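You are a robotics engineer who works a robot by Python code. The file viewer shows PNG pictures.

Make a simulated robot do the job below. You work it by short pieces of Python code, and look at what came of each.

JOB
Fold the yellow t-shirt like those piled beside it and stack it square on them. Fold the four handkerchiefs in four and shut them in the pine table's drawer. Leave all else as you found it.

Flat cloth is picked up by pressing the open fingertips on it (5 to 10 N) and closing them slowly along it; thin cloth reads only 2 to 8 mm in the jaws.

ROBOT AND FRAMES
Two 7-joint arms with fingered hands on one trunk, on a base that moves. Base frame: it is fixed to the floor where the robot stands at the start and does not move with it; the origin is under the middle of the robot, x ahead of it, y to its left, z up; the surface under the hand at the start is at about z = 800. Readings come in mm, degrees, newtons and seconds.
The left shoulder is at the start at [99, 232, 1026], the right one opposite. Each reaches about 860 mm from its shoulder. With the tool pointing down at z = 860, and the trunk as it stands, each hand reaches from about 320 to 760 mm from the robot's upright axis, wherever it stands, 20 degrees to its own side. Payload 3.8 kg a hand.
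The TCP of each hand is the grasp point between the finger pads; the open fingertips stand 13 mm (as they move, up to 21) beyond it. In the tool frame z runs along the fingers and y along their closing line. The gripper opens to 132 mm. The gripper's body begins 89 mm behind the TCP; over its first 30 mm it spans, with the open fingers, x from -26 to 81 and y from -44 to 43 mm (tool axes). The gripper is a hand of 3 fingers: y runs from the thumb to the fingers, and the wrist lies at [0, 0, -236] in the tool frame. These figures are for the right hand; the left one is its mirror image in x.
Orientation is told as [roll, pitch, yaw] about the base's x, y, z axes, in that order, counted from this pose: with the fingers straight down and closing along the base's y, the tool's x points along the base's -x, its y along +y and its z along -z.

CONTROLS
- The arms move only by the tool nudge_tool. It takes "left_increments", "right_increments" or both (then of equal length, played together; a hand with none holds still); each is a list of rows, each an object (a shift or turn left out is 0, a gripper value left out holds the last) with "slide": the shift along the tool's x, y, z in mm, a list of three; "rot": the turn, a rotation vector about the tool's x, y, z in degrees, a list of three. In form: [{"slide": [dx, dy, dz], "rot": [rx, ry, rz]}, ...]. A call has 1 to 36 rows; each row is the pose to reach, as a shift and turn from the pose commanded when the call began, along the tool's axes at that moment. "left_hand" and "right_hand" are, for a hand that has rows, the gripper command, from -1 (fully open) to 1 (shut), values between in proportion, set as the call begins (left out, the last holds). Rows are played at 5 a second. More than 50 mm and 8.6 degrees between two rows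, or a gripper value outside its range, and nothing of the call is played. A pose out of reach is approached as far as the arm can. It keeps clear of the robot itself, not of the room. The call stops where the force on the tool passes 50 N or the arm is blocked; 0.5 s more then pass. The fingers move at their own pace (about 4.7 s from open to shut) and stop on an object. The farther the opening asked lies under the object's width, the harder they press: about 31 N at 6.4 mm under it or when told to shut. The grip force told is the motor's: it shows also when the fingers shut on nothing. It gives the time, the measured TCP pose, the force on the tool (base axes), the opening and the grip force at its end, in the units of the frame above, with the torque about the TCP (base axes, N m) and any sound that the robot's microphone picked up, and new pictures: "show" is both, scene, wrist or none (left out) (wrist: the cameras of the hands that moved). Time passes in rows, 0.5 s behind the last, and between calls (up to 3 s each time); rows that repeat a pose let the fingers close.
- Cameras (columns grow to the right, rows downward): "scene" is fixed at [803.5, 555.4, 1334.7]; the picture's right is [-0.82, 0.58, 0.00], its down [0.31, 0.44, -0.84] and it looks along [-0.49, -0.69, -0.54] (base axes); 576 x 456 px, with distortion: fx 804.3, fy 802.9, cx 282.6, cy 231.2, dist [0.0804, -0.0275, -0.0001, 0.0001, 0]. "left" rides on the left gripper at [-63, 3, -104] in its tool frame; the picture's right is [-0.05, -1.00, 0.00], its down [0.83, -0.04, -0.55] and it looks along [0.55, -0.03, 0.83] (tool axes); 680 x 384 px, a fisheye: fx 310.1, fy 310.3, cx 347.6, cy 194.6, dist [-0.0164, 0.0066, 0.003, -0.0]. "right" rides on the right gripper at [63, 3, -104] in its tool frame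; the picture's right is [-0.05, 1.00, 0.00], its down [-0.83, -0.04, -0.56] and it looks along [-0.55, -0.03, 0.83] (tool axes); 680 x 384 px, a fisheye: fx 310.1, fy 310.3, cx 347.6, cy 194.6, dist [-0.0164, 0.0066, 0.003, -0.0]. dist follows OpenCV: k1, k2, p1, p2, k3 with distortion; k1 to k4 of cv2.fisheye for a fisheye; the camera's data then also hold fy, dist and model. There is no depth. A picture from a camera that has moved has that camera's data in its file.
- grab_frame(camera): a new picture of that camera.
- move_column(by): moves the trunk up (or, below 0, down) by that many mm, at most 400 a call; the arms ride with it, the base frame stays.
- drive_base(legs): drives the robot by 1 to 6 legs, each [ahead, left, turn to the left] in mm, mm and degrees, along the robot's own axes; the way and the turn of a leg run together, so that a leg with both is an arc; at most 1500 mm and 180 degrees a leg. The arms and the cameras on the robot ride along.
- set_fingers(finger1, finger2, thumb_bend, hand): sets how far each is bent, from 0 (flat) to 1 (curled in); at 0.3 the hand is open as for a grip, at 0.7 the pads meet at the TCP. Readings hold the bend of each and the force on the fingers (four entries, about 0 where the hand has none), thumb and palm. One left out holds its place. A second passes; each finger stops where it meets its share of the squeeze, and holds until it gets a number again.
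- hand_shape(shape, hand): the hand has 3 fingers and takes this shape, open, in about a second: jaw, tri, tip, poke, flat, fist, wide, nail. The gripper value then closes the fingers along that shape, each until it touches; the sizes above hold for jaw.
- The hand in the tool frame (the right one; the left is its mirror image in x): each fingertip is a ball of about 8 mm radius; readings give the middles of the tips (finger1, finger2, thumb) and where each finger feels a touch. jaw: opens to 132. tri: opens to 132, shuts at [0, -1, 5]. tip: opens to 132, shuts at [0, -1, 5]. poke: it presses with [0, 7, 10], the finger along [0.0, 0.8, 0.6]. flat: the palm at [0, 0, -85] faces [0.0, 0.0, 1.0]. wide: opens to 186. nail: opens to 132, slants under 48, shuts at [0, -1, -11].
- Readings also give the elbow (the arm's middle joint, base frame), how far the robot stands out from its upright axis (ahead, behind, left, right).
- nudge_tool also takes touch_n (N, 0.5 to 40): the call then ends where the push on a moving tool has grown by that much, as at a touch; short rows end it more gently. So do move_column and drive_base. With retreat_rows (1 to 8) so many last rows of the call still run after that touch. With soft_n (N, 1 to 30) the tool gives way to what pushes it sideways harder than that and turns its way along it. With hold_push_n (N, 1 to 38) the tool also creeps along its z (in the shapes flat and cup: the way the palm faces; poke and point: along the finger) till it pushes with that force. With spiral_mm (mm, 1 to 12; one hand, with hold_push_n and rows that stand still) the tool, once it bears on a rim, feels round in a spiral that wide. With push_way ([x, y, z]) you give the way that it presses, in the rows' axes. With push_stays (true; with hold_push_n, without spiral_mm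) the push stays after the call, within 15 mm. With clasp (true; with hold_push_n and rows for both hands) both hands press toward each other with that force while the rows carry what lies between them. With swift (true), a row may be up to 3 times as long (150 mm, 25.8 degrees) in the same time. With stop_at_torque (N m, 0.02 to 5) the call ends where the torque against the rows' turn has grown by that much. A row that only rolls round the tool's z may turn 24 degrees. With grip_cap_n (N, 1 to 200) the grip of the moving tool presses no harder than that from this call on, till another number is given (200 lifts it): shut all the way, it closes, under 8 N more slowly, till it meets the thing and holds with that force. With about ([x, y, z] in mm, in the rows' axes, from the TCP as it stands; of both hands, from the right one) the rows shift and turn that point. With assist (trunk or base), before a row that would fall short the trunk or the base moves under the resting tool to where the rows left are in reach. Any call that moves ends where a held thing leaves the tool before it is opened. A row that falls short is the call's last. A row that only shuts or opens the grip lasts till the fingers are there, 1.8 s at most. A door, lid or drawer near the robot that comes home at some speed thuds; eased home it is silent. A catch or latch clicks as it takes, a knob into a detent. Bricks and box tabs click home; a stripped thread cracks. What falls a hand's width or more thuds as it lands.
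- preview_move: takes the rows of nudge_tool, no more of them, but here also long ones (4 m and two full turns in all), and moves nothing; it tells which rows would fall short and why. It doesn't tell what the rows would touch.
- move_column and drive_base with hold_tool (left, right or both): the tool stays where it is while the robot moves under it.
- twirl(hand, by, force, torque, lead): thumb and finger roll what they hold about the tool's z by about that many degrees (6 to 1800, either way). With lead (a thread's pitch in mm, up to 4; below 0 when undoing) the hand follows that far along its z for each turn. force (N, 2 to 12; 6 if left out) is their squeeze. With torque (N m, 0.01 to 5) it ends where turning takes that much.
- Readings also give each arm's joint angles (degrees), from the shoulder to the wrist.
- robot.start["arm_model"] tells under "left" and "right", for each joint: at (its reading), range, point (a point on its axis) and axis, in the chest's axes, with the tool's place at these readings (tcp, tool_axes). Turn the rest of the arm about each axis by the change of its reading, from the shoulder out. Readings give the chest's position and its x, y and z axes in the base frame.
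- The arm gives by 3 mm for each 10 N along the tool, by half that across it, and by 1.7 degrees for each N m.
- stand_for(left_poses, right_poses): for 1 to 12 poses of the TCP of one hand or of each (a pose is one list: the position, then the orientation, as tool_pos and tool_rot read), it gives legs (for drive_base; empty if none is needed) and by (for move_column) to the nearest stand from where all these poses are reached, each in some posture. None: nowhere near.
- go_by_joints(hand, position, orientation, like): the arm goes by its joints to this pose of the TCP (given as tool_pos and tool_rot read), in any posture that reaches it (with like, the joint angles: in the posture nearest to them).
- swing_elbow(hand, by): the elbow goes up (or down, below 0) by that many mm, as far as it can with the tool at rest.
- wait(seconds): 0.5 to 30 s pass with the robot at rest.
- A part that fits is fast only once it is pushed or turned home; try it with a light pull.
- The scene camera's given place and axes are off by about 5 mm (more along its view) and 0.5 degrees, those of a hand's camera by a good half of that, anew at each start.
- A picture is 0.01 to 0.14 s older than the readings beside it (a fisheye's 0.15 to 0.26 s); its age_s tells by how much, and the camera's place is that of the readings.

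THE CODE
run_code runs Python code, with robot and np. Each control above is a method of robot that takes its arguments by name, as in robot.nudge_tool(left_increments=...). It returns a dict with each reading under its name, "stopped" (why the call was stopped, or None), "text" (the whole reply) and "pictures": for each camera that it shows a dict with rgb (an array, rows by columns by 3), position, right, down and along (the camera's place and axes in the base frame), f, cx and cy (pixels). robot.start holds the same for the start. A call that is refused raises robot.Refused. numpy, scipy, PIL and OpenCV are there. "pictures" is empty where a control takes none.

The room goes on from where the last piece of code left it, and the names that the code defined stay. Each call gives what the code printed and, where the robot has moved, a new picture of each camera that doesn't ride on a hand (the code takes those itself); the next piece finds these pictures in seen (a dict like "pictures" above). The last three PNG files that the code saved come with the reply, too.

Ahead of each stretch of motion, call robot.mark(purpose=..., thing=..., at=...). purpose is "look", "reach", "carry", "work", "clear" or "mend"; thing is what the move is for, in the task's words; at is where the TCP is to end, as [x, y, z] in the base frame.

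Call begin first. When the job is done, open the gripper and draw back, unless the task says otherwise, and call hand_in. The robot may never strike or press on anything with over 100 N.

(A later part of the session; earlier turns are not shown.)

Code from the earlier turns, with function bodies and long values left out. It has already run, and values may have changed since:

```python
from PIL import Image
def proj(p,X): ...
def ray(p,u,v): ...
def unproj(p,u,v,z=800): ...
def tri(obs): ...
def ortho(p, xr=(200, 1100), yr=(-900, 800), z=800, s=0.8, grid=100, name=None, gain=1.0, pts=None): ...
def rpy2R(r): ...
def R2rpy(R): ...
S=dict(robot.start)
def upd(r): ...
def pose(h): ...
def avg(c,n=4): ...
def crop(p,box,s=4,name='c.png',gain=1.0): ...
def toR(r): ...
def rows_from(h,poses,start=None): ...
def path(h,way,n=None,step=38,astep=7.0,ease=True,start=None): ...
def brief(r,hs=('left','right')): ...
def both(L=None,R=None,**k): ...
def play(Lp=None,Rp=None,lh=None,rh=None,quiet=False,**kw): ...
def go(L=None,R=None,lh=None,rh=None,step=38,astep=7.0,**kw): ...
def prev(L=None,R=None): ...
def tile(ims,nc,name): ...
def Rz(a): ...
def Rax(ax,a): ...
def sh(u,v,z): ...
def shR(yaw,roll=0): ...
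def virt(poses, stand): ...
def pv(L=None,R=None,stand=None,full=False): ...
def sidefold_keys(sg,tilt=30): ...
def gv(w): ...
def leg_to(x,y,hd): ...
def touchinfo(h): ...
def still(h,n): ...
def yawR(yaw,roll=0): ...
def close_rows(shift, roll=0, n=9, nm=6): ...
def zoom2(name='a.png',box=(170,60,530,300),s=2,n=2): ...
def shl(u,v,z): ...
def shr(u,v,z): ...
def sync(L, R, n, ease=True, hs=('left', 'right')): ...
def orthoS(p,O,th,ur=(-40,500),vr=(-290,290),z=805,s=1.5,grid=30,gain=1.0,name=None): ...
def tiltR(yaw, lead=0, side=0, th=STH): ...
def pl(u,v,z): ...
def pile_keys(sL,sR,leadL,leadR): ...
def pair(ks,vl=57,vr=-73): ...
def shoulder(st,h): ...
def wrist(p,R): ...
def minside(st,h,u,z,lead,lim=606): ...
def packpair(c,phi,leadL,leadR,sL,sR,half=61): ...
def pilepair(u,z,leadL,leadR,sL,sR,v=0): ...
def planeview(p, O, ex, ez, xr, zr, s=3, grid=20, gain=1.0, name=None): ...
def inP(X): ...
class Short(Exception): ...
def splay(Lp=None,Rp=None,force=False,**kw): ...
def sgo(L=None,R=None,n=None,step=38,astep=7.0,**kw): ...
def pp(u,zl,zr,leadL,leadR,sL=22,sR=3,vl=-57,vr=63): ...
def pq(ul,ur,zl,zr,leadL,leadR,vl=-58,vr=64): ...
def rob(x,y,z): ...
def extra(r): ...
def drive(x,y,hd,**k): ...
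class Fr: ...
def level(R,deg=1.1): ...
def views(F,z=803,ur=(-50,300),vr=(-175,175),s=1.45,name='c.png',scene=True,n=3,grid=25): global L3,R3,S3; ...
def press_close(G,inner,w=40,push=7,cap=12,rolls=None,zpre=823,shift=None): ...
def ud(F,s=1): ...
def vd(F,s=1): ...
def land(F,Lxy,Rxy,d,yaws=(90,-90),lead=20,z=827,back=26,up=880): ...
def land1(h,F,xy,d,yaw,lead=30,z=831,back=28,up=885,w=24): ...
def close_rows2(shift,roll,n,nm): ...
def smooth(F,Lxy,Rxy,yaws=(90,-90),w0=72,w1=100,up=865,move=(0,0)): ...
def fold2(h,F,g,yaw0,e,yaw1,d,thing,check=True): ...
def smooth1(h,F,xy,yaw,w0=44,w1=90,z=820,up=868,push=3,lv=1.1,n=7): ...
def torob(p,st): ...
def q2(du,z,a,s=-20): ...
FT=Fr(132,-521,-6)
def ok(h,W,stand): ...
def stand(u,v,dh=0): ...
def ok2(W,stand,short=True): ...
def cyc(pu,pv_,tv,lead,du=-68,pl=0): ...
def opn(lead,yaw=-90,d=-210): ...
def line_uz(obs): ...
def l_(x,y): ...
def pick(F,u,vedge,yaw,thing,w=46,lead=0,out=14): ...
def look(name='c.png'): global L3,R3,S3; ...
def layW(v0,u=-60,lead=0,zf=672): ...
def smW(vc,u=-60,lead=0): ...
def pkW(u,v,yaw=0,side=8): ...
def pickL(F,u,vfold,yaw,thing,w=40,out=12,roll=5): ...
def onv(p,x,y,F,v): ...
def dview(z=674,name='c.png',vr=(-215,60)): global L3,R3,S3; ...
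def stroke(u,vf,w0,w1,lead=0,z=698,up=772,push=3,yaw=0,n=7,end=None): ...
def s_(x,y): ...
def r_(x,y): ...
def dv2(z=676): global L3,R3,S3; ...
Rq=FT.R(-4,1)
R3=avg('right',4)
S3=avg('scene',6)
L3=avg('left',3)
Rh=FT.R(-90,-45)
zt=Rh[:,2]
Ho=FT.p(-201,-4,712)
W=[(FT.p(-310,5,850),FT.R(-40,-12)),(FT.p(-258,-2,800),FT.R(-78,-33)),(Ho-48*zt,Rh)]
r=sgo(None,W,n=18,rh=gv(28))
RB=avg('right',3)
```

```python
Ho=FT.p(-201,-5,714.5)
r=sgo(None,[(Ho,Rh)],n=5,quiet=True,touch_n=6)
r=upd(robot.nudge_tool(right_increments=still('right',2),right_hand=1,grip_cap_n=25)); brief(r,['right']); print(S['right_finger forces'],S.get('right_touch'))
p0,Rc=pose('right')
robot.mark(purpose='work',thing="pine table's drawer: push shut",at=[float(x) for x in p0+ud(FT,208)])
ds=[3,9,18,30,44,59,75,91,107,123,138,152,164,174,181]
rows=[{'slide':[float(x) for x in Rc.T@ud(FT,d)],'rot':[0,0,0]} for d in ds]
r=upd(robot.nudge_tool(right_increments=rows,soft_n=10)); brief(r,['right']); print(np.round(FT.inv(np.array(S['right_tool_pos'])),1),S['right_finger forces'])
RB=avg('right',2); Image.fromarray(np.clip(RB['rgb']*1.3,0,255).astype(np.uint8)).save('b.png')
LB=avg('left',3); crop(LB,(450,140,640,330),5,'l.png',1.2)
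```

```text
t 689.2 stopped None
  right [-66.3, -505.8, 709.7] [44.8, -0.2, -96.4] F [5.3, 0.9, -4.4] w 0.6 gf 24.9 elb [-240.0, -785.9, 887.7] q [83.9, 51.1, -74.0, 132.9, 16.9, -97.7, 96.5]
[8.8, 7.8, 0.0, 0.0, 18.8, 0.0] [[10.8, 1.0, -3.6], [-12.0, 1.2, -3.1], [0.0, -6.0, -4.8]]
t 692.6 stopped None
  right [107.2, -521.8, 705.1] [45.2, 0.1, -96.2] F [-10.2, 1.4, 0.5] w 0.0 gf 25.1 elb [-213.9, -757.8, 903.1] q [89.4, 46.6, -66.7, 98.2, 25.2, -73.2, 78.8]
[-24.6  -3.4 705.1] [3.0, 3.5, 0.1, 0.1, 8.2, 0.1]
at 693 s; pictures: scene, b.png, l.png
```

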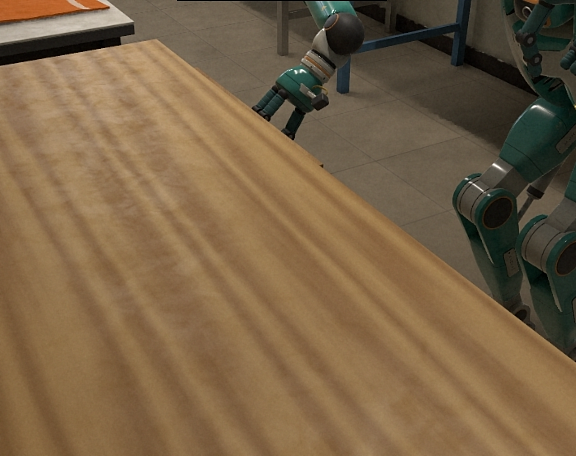

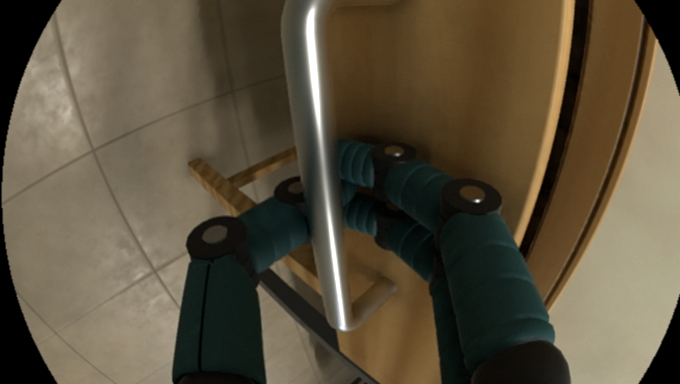

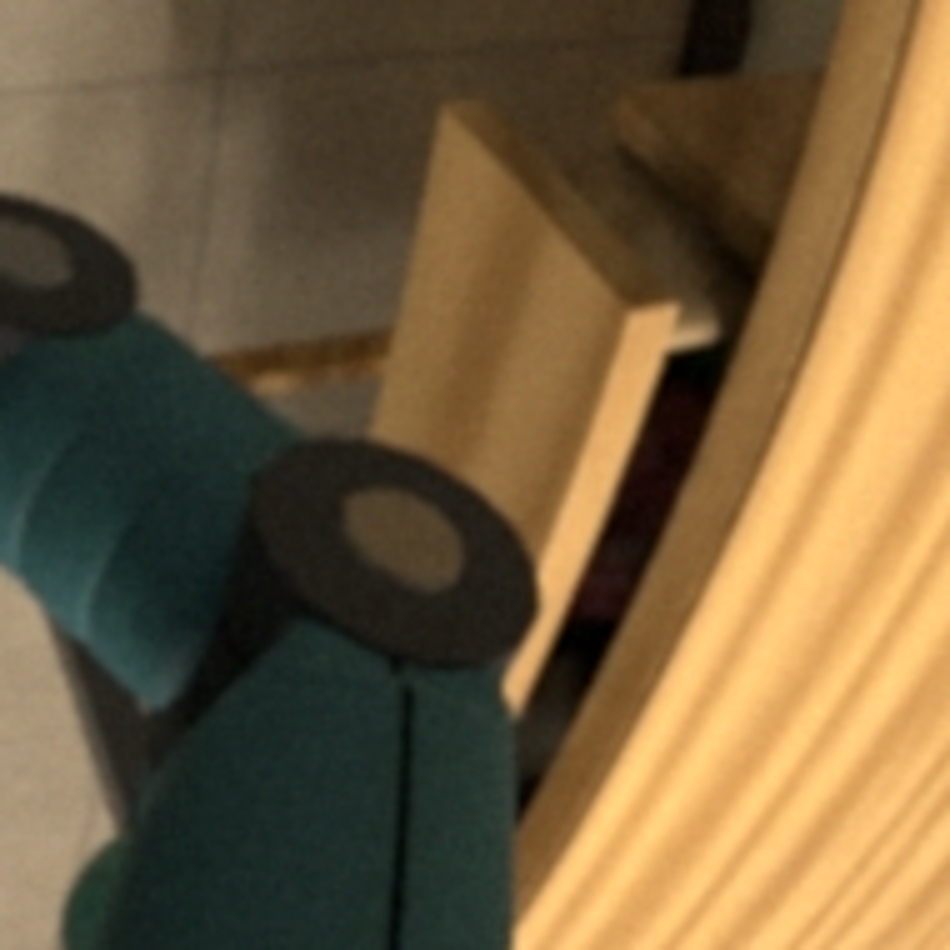

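```python
p0,Rc=pose('right'); bar=FT.p(-44,-3.4,718); vax=vd(FT,1)
def rp(d,a):
    M=Rax(vax,-a); return (bar+ud(FT,d)+M@(p0-bar),M@Rc)
W=[rp(5,3),rp(11,6),rp(18,9),rp(25,12),rp(30,13)]
print([np.round(FT.inv(w[0]),1) for w in W], np.round(Rz(-FT.th)@W[-1][1][:,2],2))
r=splay(None,W,soft_n=12); print(S['right_finger forces'])
p1,R1=pose('right')
rows=[{'slide':[float(x) for x in R1.T@ud(FT,d)],'rot':[0,0,0]} for d in np.arange(3,31,3)]
r=upd(robot.nudge_tool(right_increments=rows,touch_n=10)); brief(r,['right']); print(np.round(FT.inv(np.array(S['right_tool_pos'])),1),S['right_finger forces'],S.get('right_touch'))
print([l for l in r['text'].split('\n') if 'sound' in l.lower() or 'click' in l.lower() or 'thud' in l.lower() or 'stop' in l.lower()])
RB=avg('right',2); Image.fromarray(np.clip(RB['rgb']*1.3,0,255).astype(np.uint8)).save('b.png')
LB=avg('left',3); crop(LB,(450,140,640,330),5,'l.png',1.2)
```

```text
[array([-18.9,  -3.4, 706.1]), array([-12.3,  -3.4, 707.2]), array([ -4.8,  -3.4, 708.3]), array([  2.7,  -3.4, 709.4]), array([  7.8,  -3.4, 709.8])] [ 0.85 -0.   -0.53]
t 694.1 stopped None
  right [138.9, -525.5, 709.4] [57.9, 0.1, -95.8] F [-10.2, 1.1, -6.6] w 0.0 gf 24.7 elb [-220.0, -753.0, 884.1] q [86.3, 44.8, -67.8, 94.9, 8.0, -67.8, 84.4]
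[4.9, 4.9, 0.0, 0.0, 2.6, 0.1]
t 696.7 stopped stopped in row 10 (right hand): the force on the tool changed by as much as was asked; the commanded pose now lies on the row's line, as far along as the tool got
  right [160.1, -527.8, 709.1] [58.3, 0.2, -96.0] F [-6.5, 0.6, -1.4] w 0.0 gf 25.0 elb [-215.1, -743.9, 882.2] q [86.9, 43.0, -66.8, 89.5, 8.3, -64.7, 82.8]
[ 28.7  -3.8 709.1] [1.6, 4.7, 0.1, 0.0, 2.3, 0.1] [[11.8, 18.4, -2.6], [-10.5, 20.0, -3.6], [-0.5, -13.2, -22.4]]
['heard: thud', 'stops so far: 1', "stopped in row 10 (right hand): the force on the tool changed by as much as was asked; the commanded pose now lies on the row's line, as far along as the tool got"]
at 697 s; pictures: scene, b.png, l.png
```

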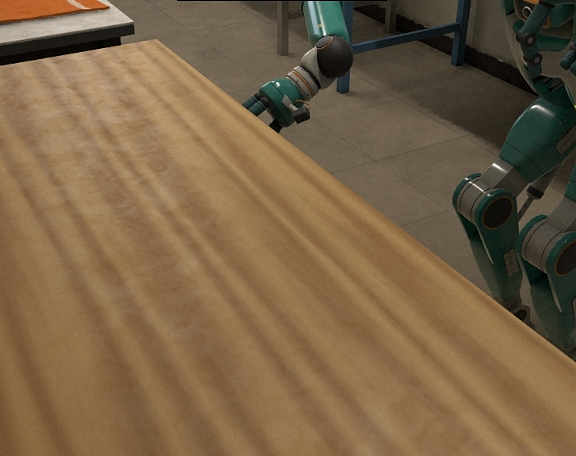

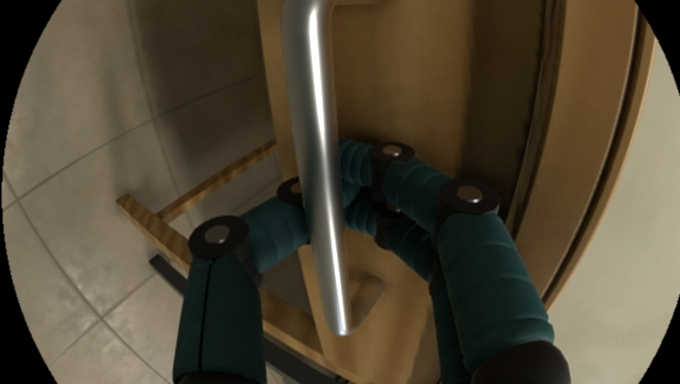

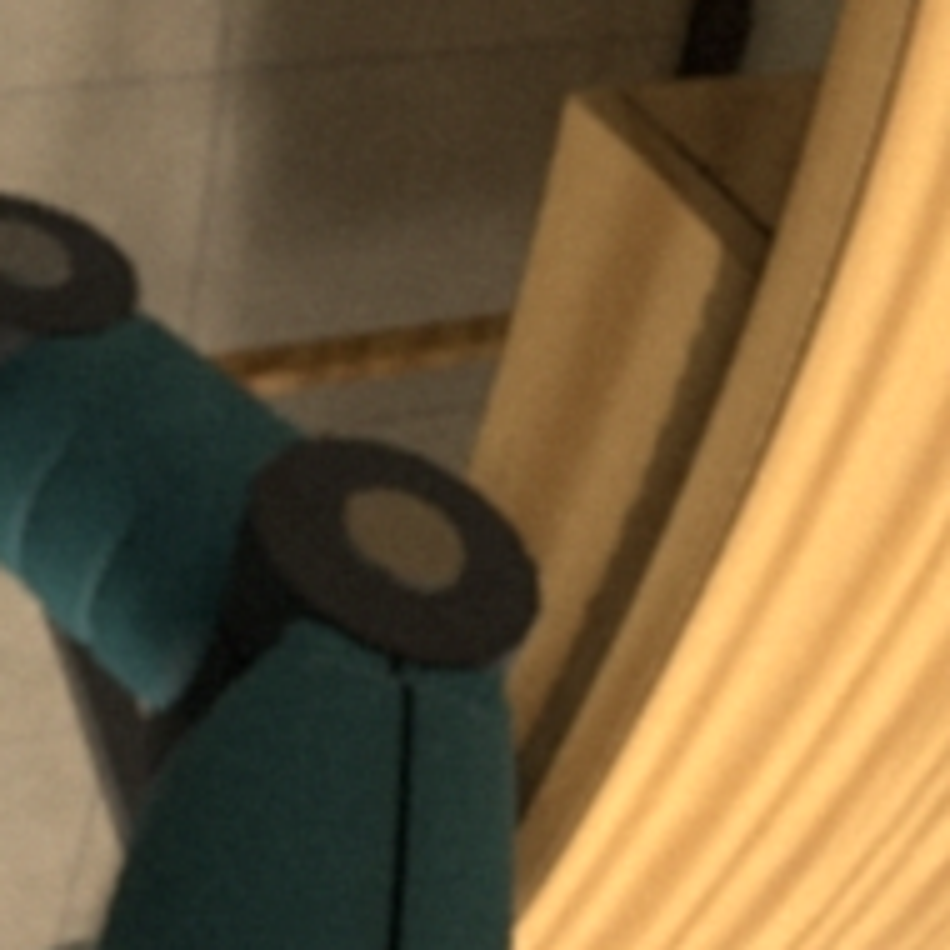

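```python
p0,Rc=pose('right'); zt=Rc[:,2]
robot.mark(purpose='clear',thing="pine table's drawer handle",at=[float(x) for x in FT.p(-230,-120,900)])
r=splay(None,[(p0-4*zt,Rc),(p0-8*zt,Rc)]); print(S['right_ft_force'],S['right_finger forces'])
r=splay(None,[(p0-10*zt,Rc),(p0-12*zt,Rc),(p0-13*zt,Rc),(p0-14*zt,Rc),(p0-15*zt,Rc)],rh=gv(32)); brief(r,['right']); print(S['right_finger forces'])
r=splay(None,[(p0-25*zt,Rc),(p0-42*zt,Rc),(p0-65*zt,Rc),(p0-85*zt,Rc)]); brief(r,['right'])
RB=avg('right',3); Image.fromarray(np.clip(RB['rgb']*1.3,0,255).astype(np.uint8)).resize((1360,768),Image.LANCZOS).save('b.png')
LB=avg('left',4); crop(LB,(450,140,640,330),5,'l.png',1.2)
orthoS(RB,FT.O,FT.th,ur=(-30,70),vr=(-100,110),z=718,s=4,grid=10,gain=1.3,name='c.png')
```

```text
t 697.4 stopped None
  right [157.8, -528.0, 709.7] [58.2, 0.1, -96.1] F [5.1, 0.6, -8.2] w 0.0 gf 24.6 elb [-216.0, -745.9, 882.0] q [86.8, 43.3, -66.6, 90.6, 8.3, -65.5, 82.7]
[5.1, 0.6, -8.2] [0.1, 0.0, 0.0, 0.0, 9.2, 0.0]
t 698.9 stopped None
  right [143.3, -524.6, 721.4] [58.1, 0.1, -95.9] F [-5.1, 0.1, -1.4] w 33.2 gf 0.1 elb [-219.0, -751.9, 885.0] q [86.6, 44.5, -66.0, 94.9, 8.8, -68.4, 82.6]
t 698.9 stopped None
  right [143.3, -524.6, 721.4] [58.1, 0.1, -95.9] F [-5.1, 0.1, -1.4] w 33.2 gf 0.1 elb [-219.0, -751.9, 885.0] q [86.6, 44.5, -66.0, 94.9, 8.8, -68.4, 82.6]
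[3.1, 2.0, 0.1, 0.0, 0.0, 0.1]
t 700.1 stopped None
  right [89.4, -521.6, 752.7] [57.9, 0.1, -96.0] F [-0.1, 0.2, 0.2] w 33.2 gf 0.1 elb [-227.9, -775.2, 895.1] q [86.0, 49.3, -65.6, 110.2, 9.9, -79.1, 84.6]
t 700.1 stopped None
  right [89.4, -521.6, 752.7] [57.9, 0.1, -96.0] F [-0.1, 0.2, 0.2] w 33.2 gf 0.1 elb [-227.9, -775.2, 895.1] q [86.0, 49.3, -65.6, 110.2, 9.9, -79.1, 84.6]
at 700 s; pictures: scene, b.png, l.png, c.png
```

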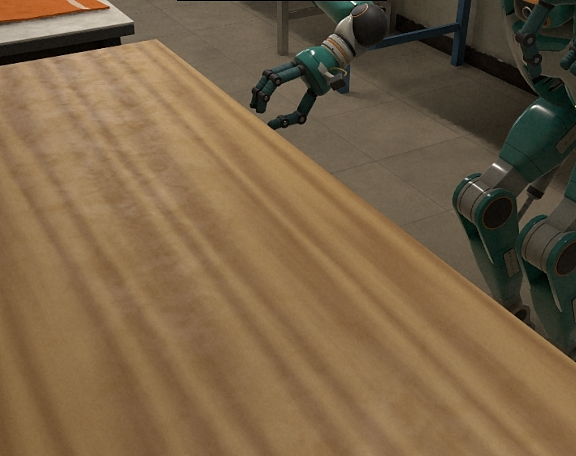

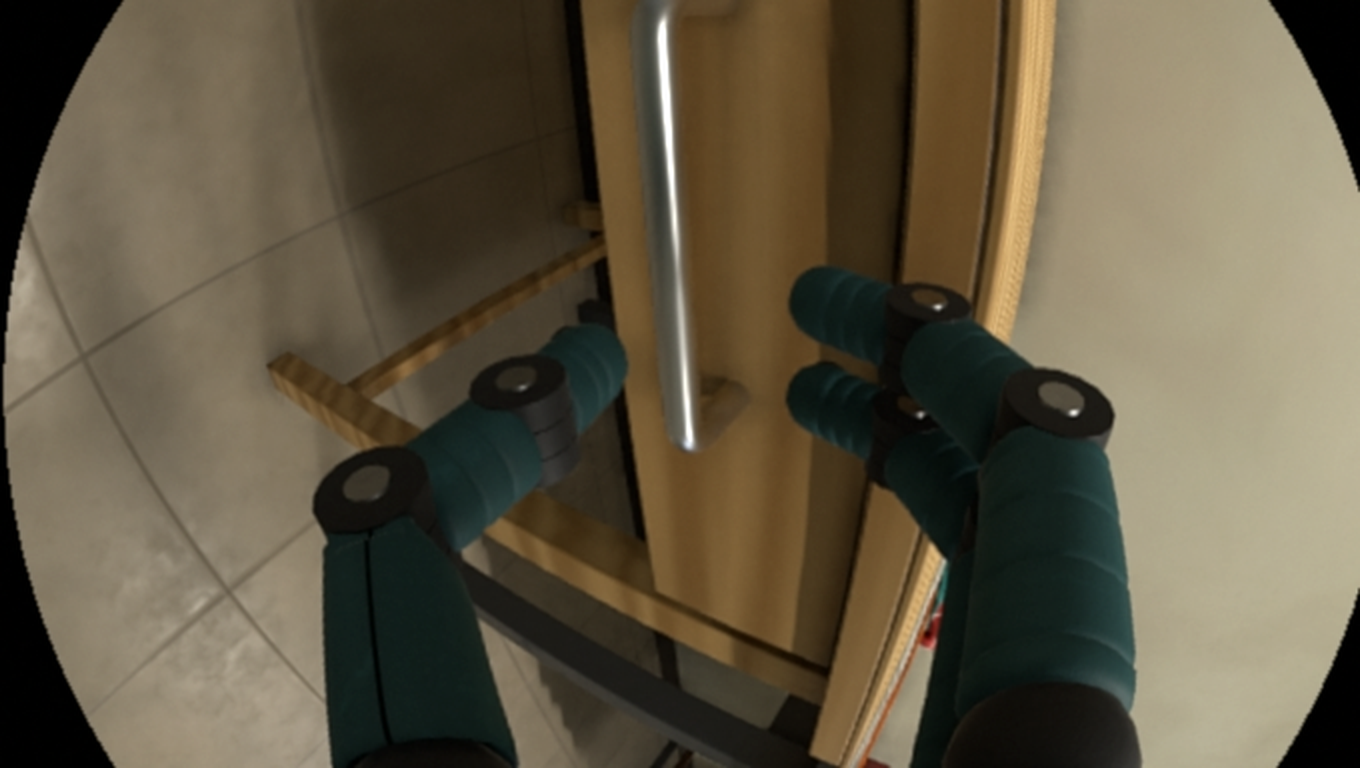

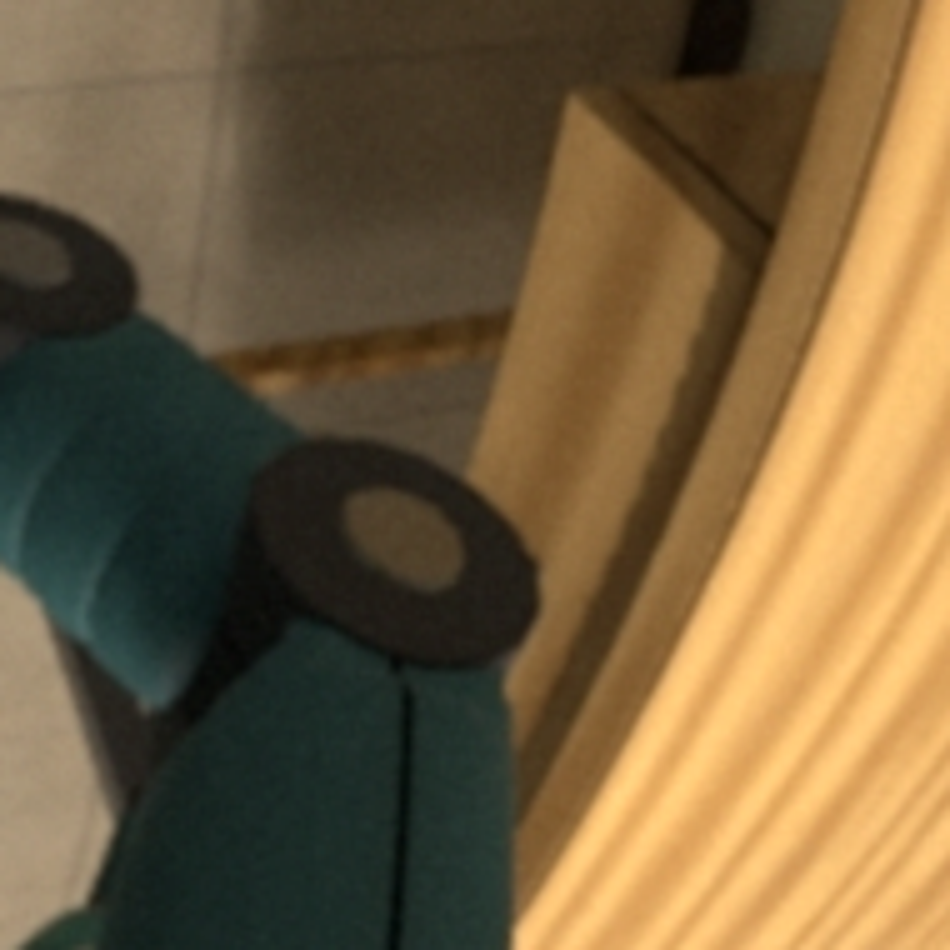

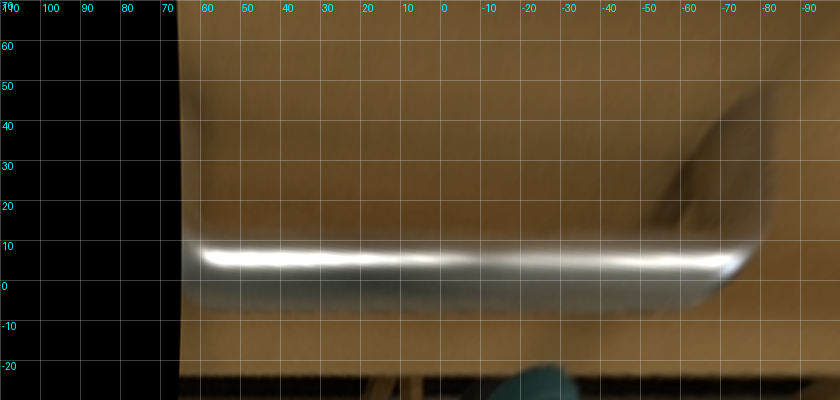

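```python
W=[(FT.p(-130,-10,815),FT.R(-68,-38)),(FT.p(-190,-30,890),FT.R(-25,-16)),(FT.p(-215,-50,935),FT.R(15,-8))]
Rp_=path('right',W,n=18); Lp_=[pose('left')]*18
r=splay(Lp_,Rp_,lh=-1,rh=-1)
r=upd(robot.wait(seconds=1.0)); print(S['left_grip_width'],S['right_grip_width'],S['left_ft_force'],S['right_ft_force'])
RF=avg('right',5); LF=avg('left',3)
Image.fromarray(np.clip(RF['rgb']*1.3,0,255).astype(np.uint8)).resize((1360,768),Image.LANCZOS).save('b.png')
Image.fromarray(np.clip(LF['rgb']*1.1,0,255).astype(np.uint8)).resize((1360,768),Image.LANCZOS).save('l.png')
q=np.array(proj(RF,np.array([750,450,830.]))).ravel(); print(q)
if 30<q[0]<650 and 20<q[1]<384: crop(RF,(int(q[0]-50),int(max(0,q[1]-45)),int(q[0]+50),int(min(384,q[1]+45))),8,'p.png',1.5)
```

```text
t 704.0 stopped None
  left [-113.1, -115.2, 923.5] [0.3, 0.2, 73.6] F [-0.3, -0.1, -0.1] w 131.8 gf 0.0 elb [-277.3, 132.9, 1130.9] q [138.5, 99.1, -87.3, 125.2, -66.6, 93.3, 45.2]
  right [-87.8, -548.3, 934.8] [-2.1, -8.2, 9.3] F [0.0, 0.3, 0.4] w 131.4 gf 0.1 elb [-233.9, -811.0, 1086.9] q [119.7, 67.2, -57.8, 115.3, 99.3, -102.2, -28.2]
131.8 131.4 [-0.3, 0.0, -0.2] [0.0, 0.2, 0.4]
[584.94284866 360.73519266   1.        ]
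at 705 s; pictures: scene, b.png, l.png, p.png
```

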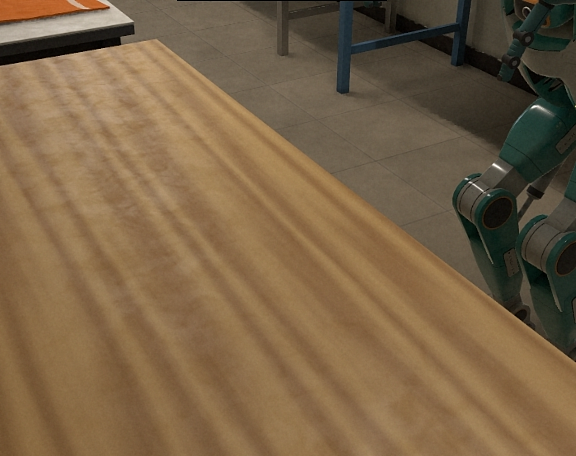

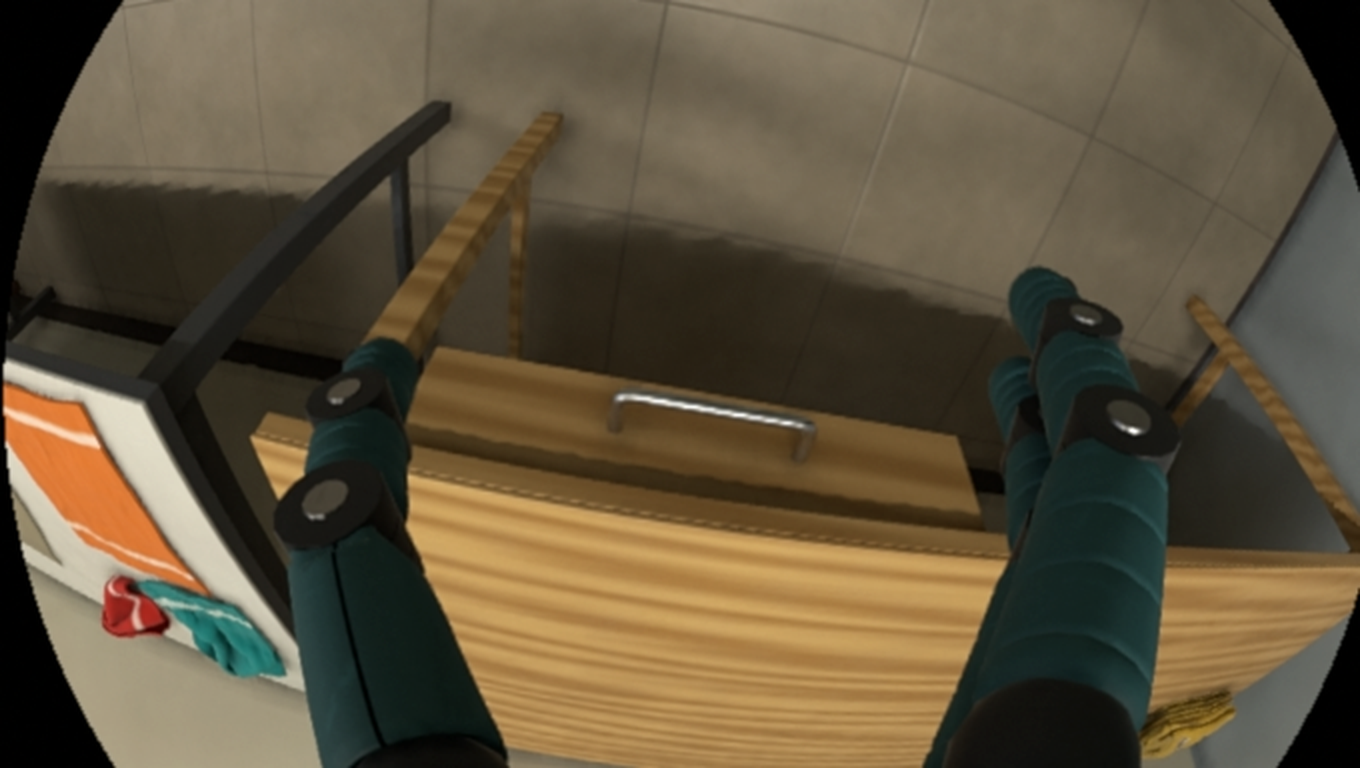

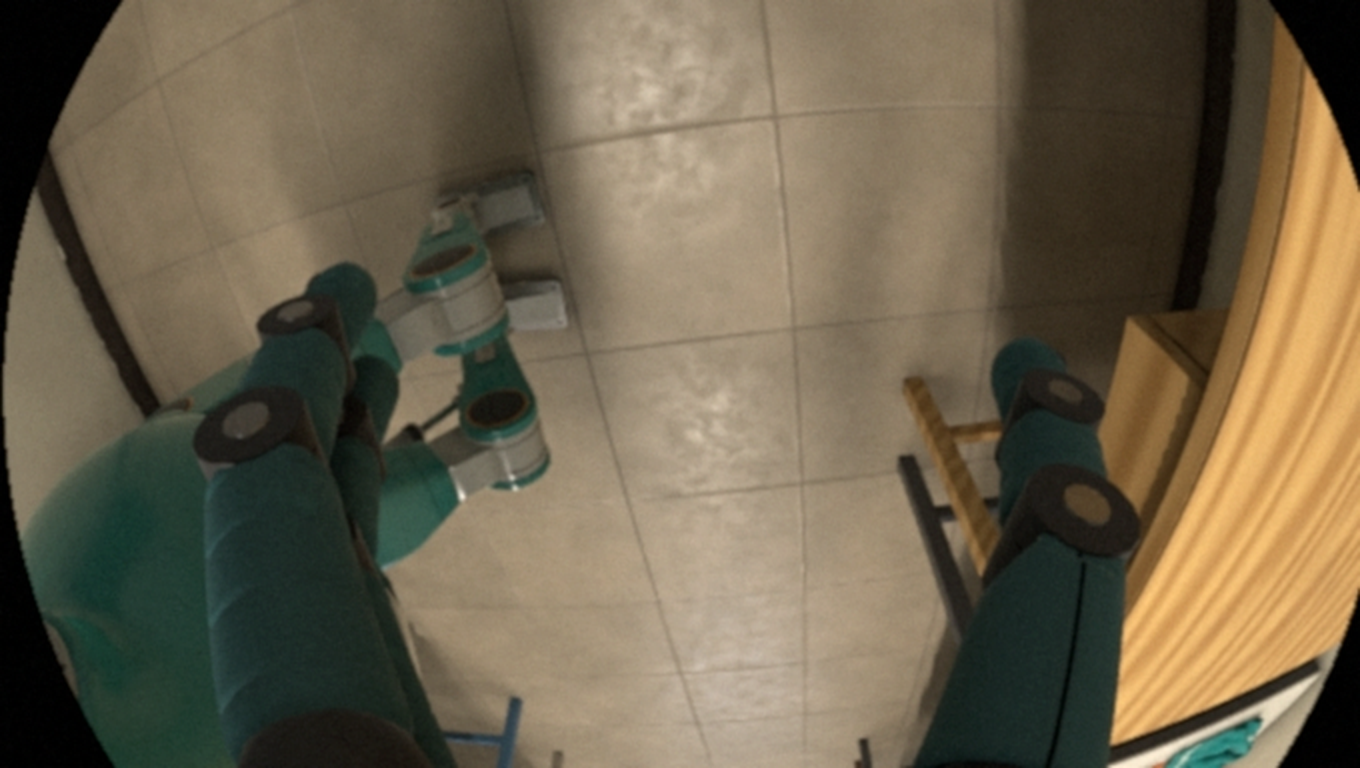

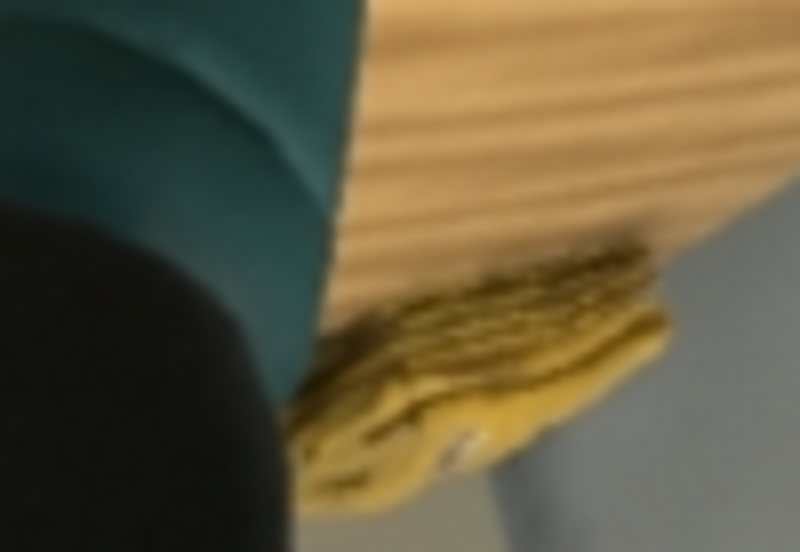

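```python
from PIL import Image
for c in ["scene","left","right"]:
    r = robot.grab_frame(camera=c)
    p = r["pictures"][c] if "pictures" in r else r
    Image.fromarray(np.asarray(p["rgb"]).astype(np.uint8)).save(f"final_{c}.png")
    print(c, p["position"])
print(r.get("text","")[:1500])
```

```text
scene [ 803.5  555.4 1334.7]
left [ -97.6  -53.2 1026.4]
right [-165.2 -554.5 1029.8]
taken
at 705 s; pictures: final_scene.png, final_left.png, final_right.png
```

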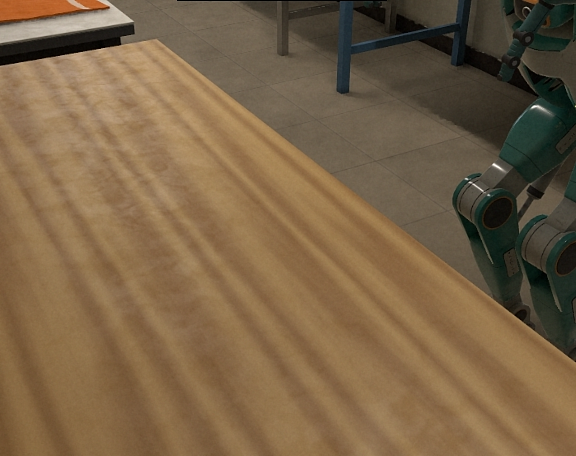

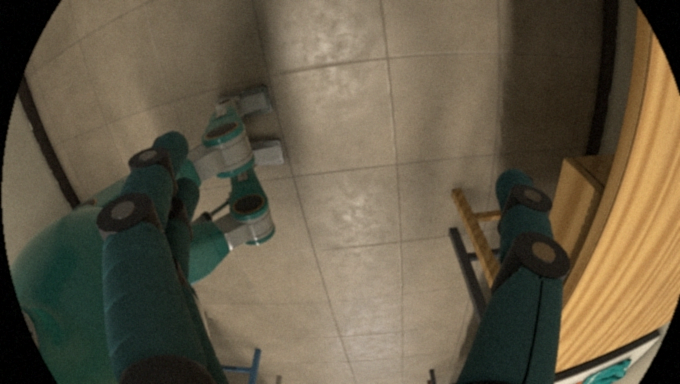

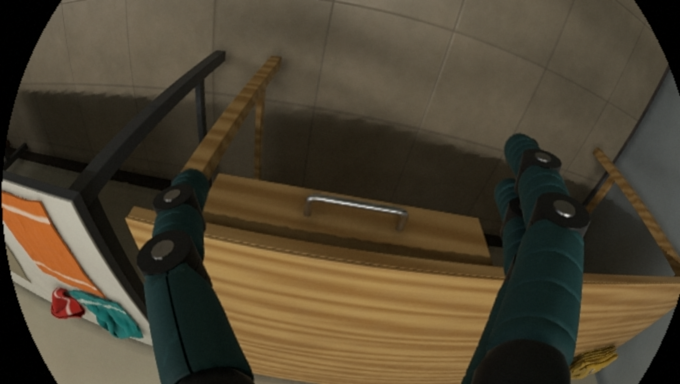

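Request:
hand_in()

```text
Handed in.
```

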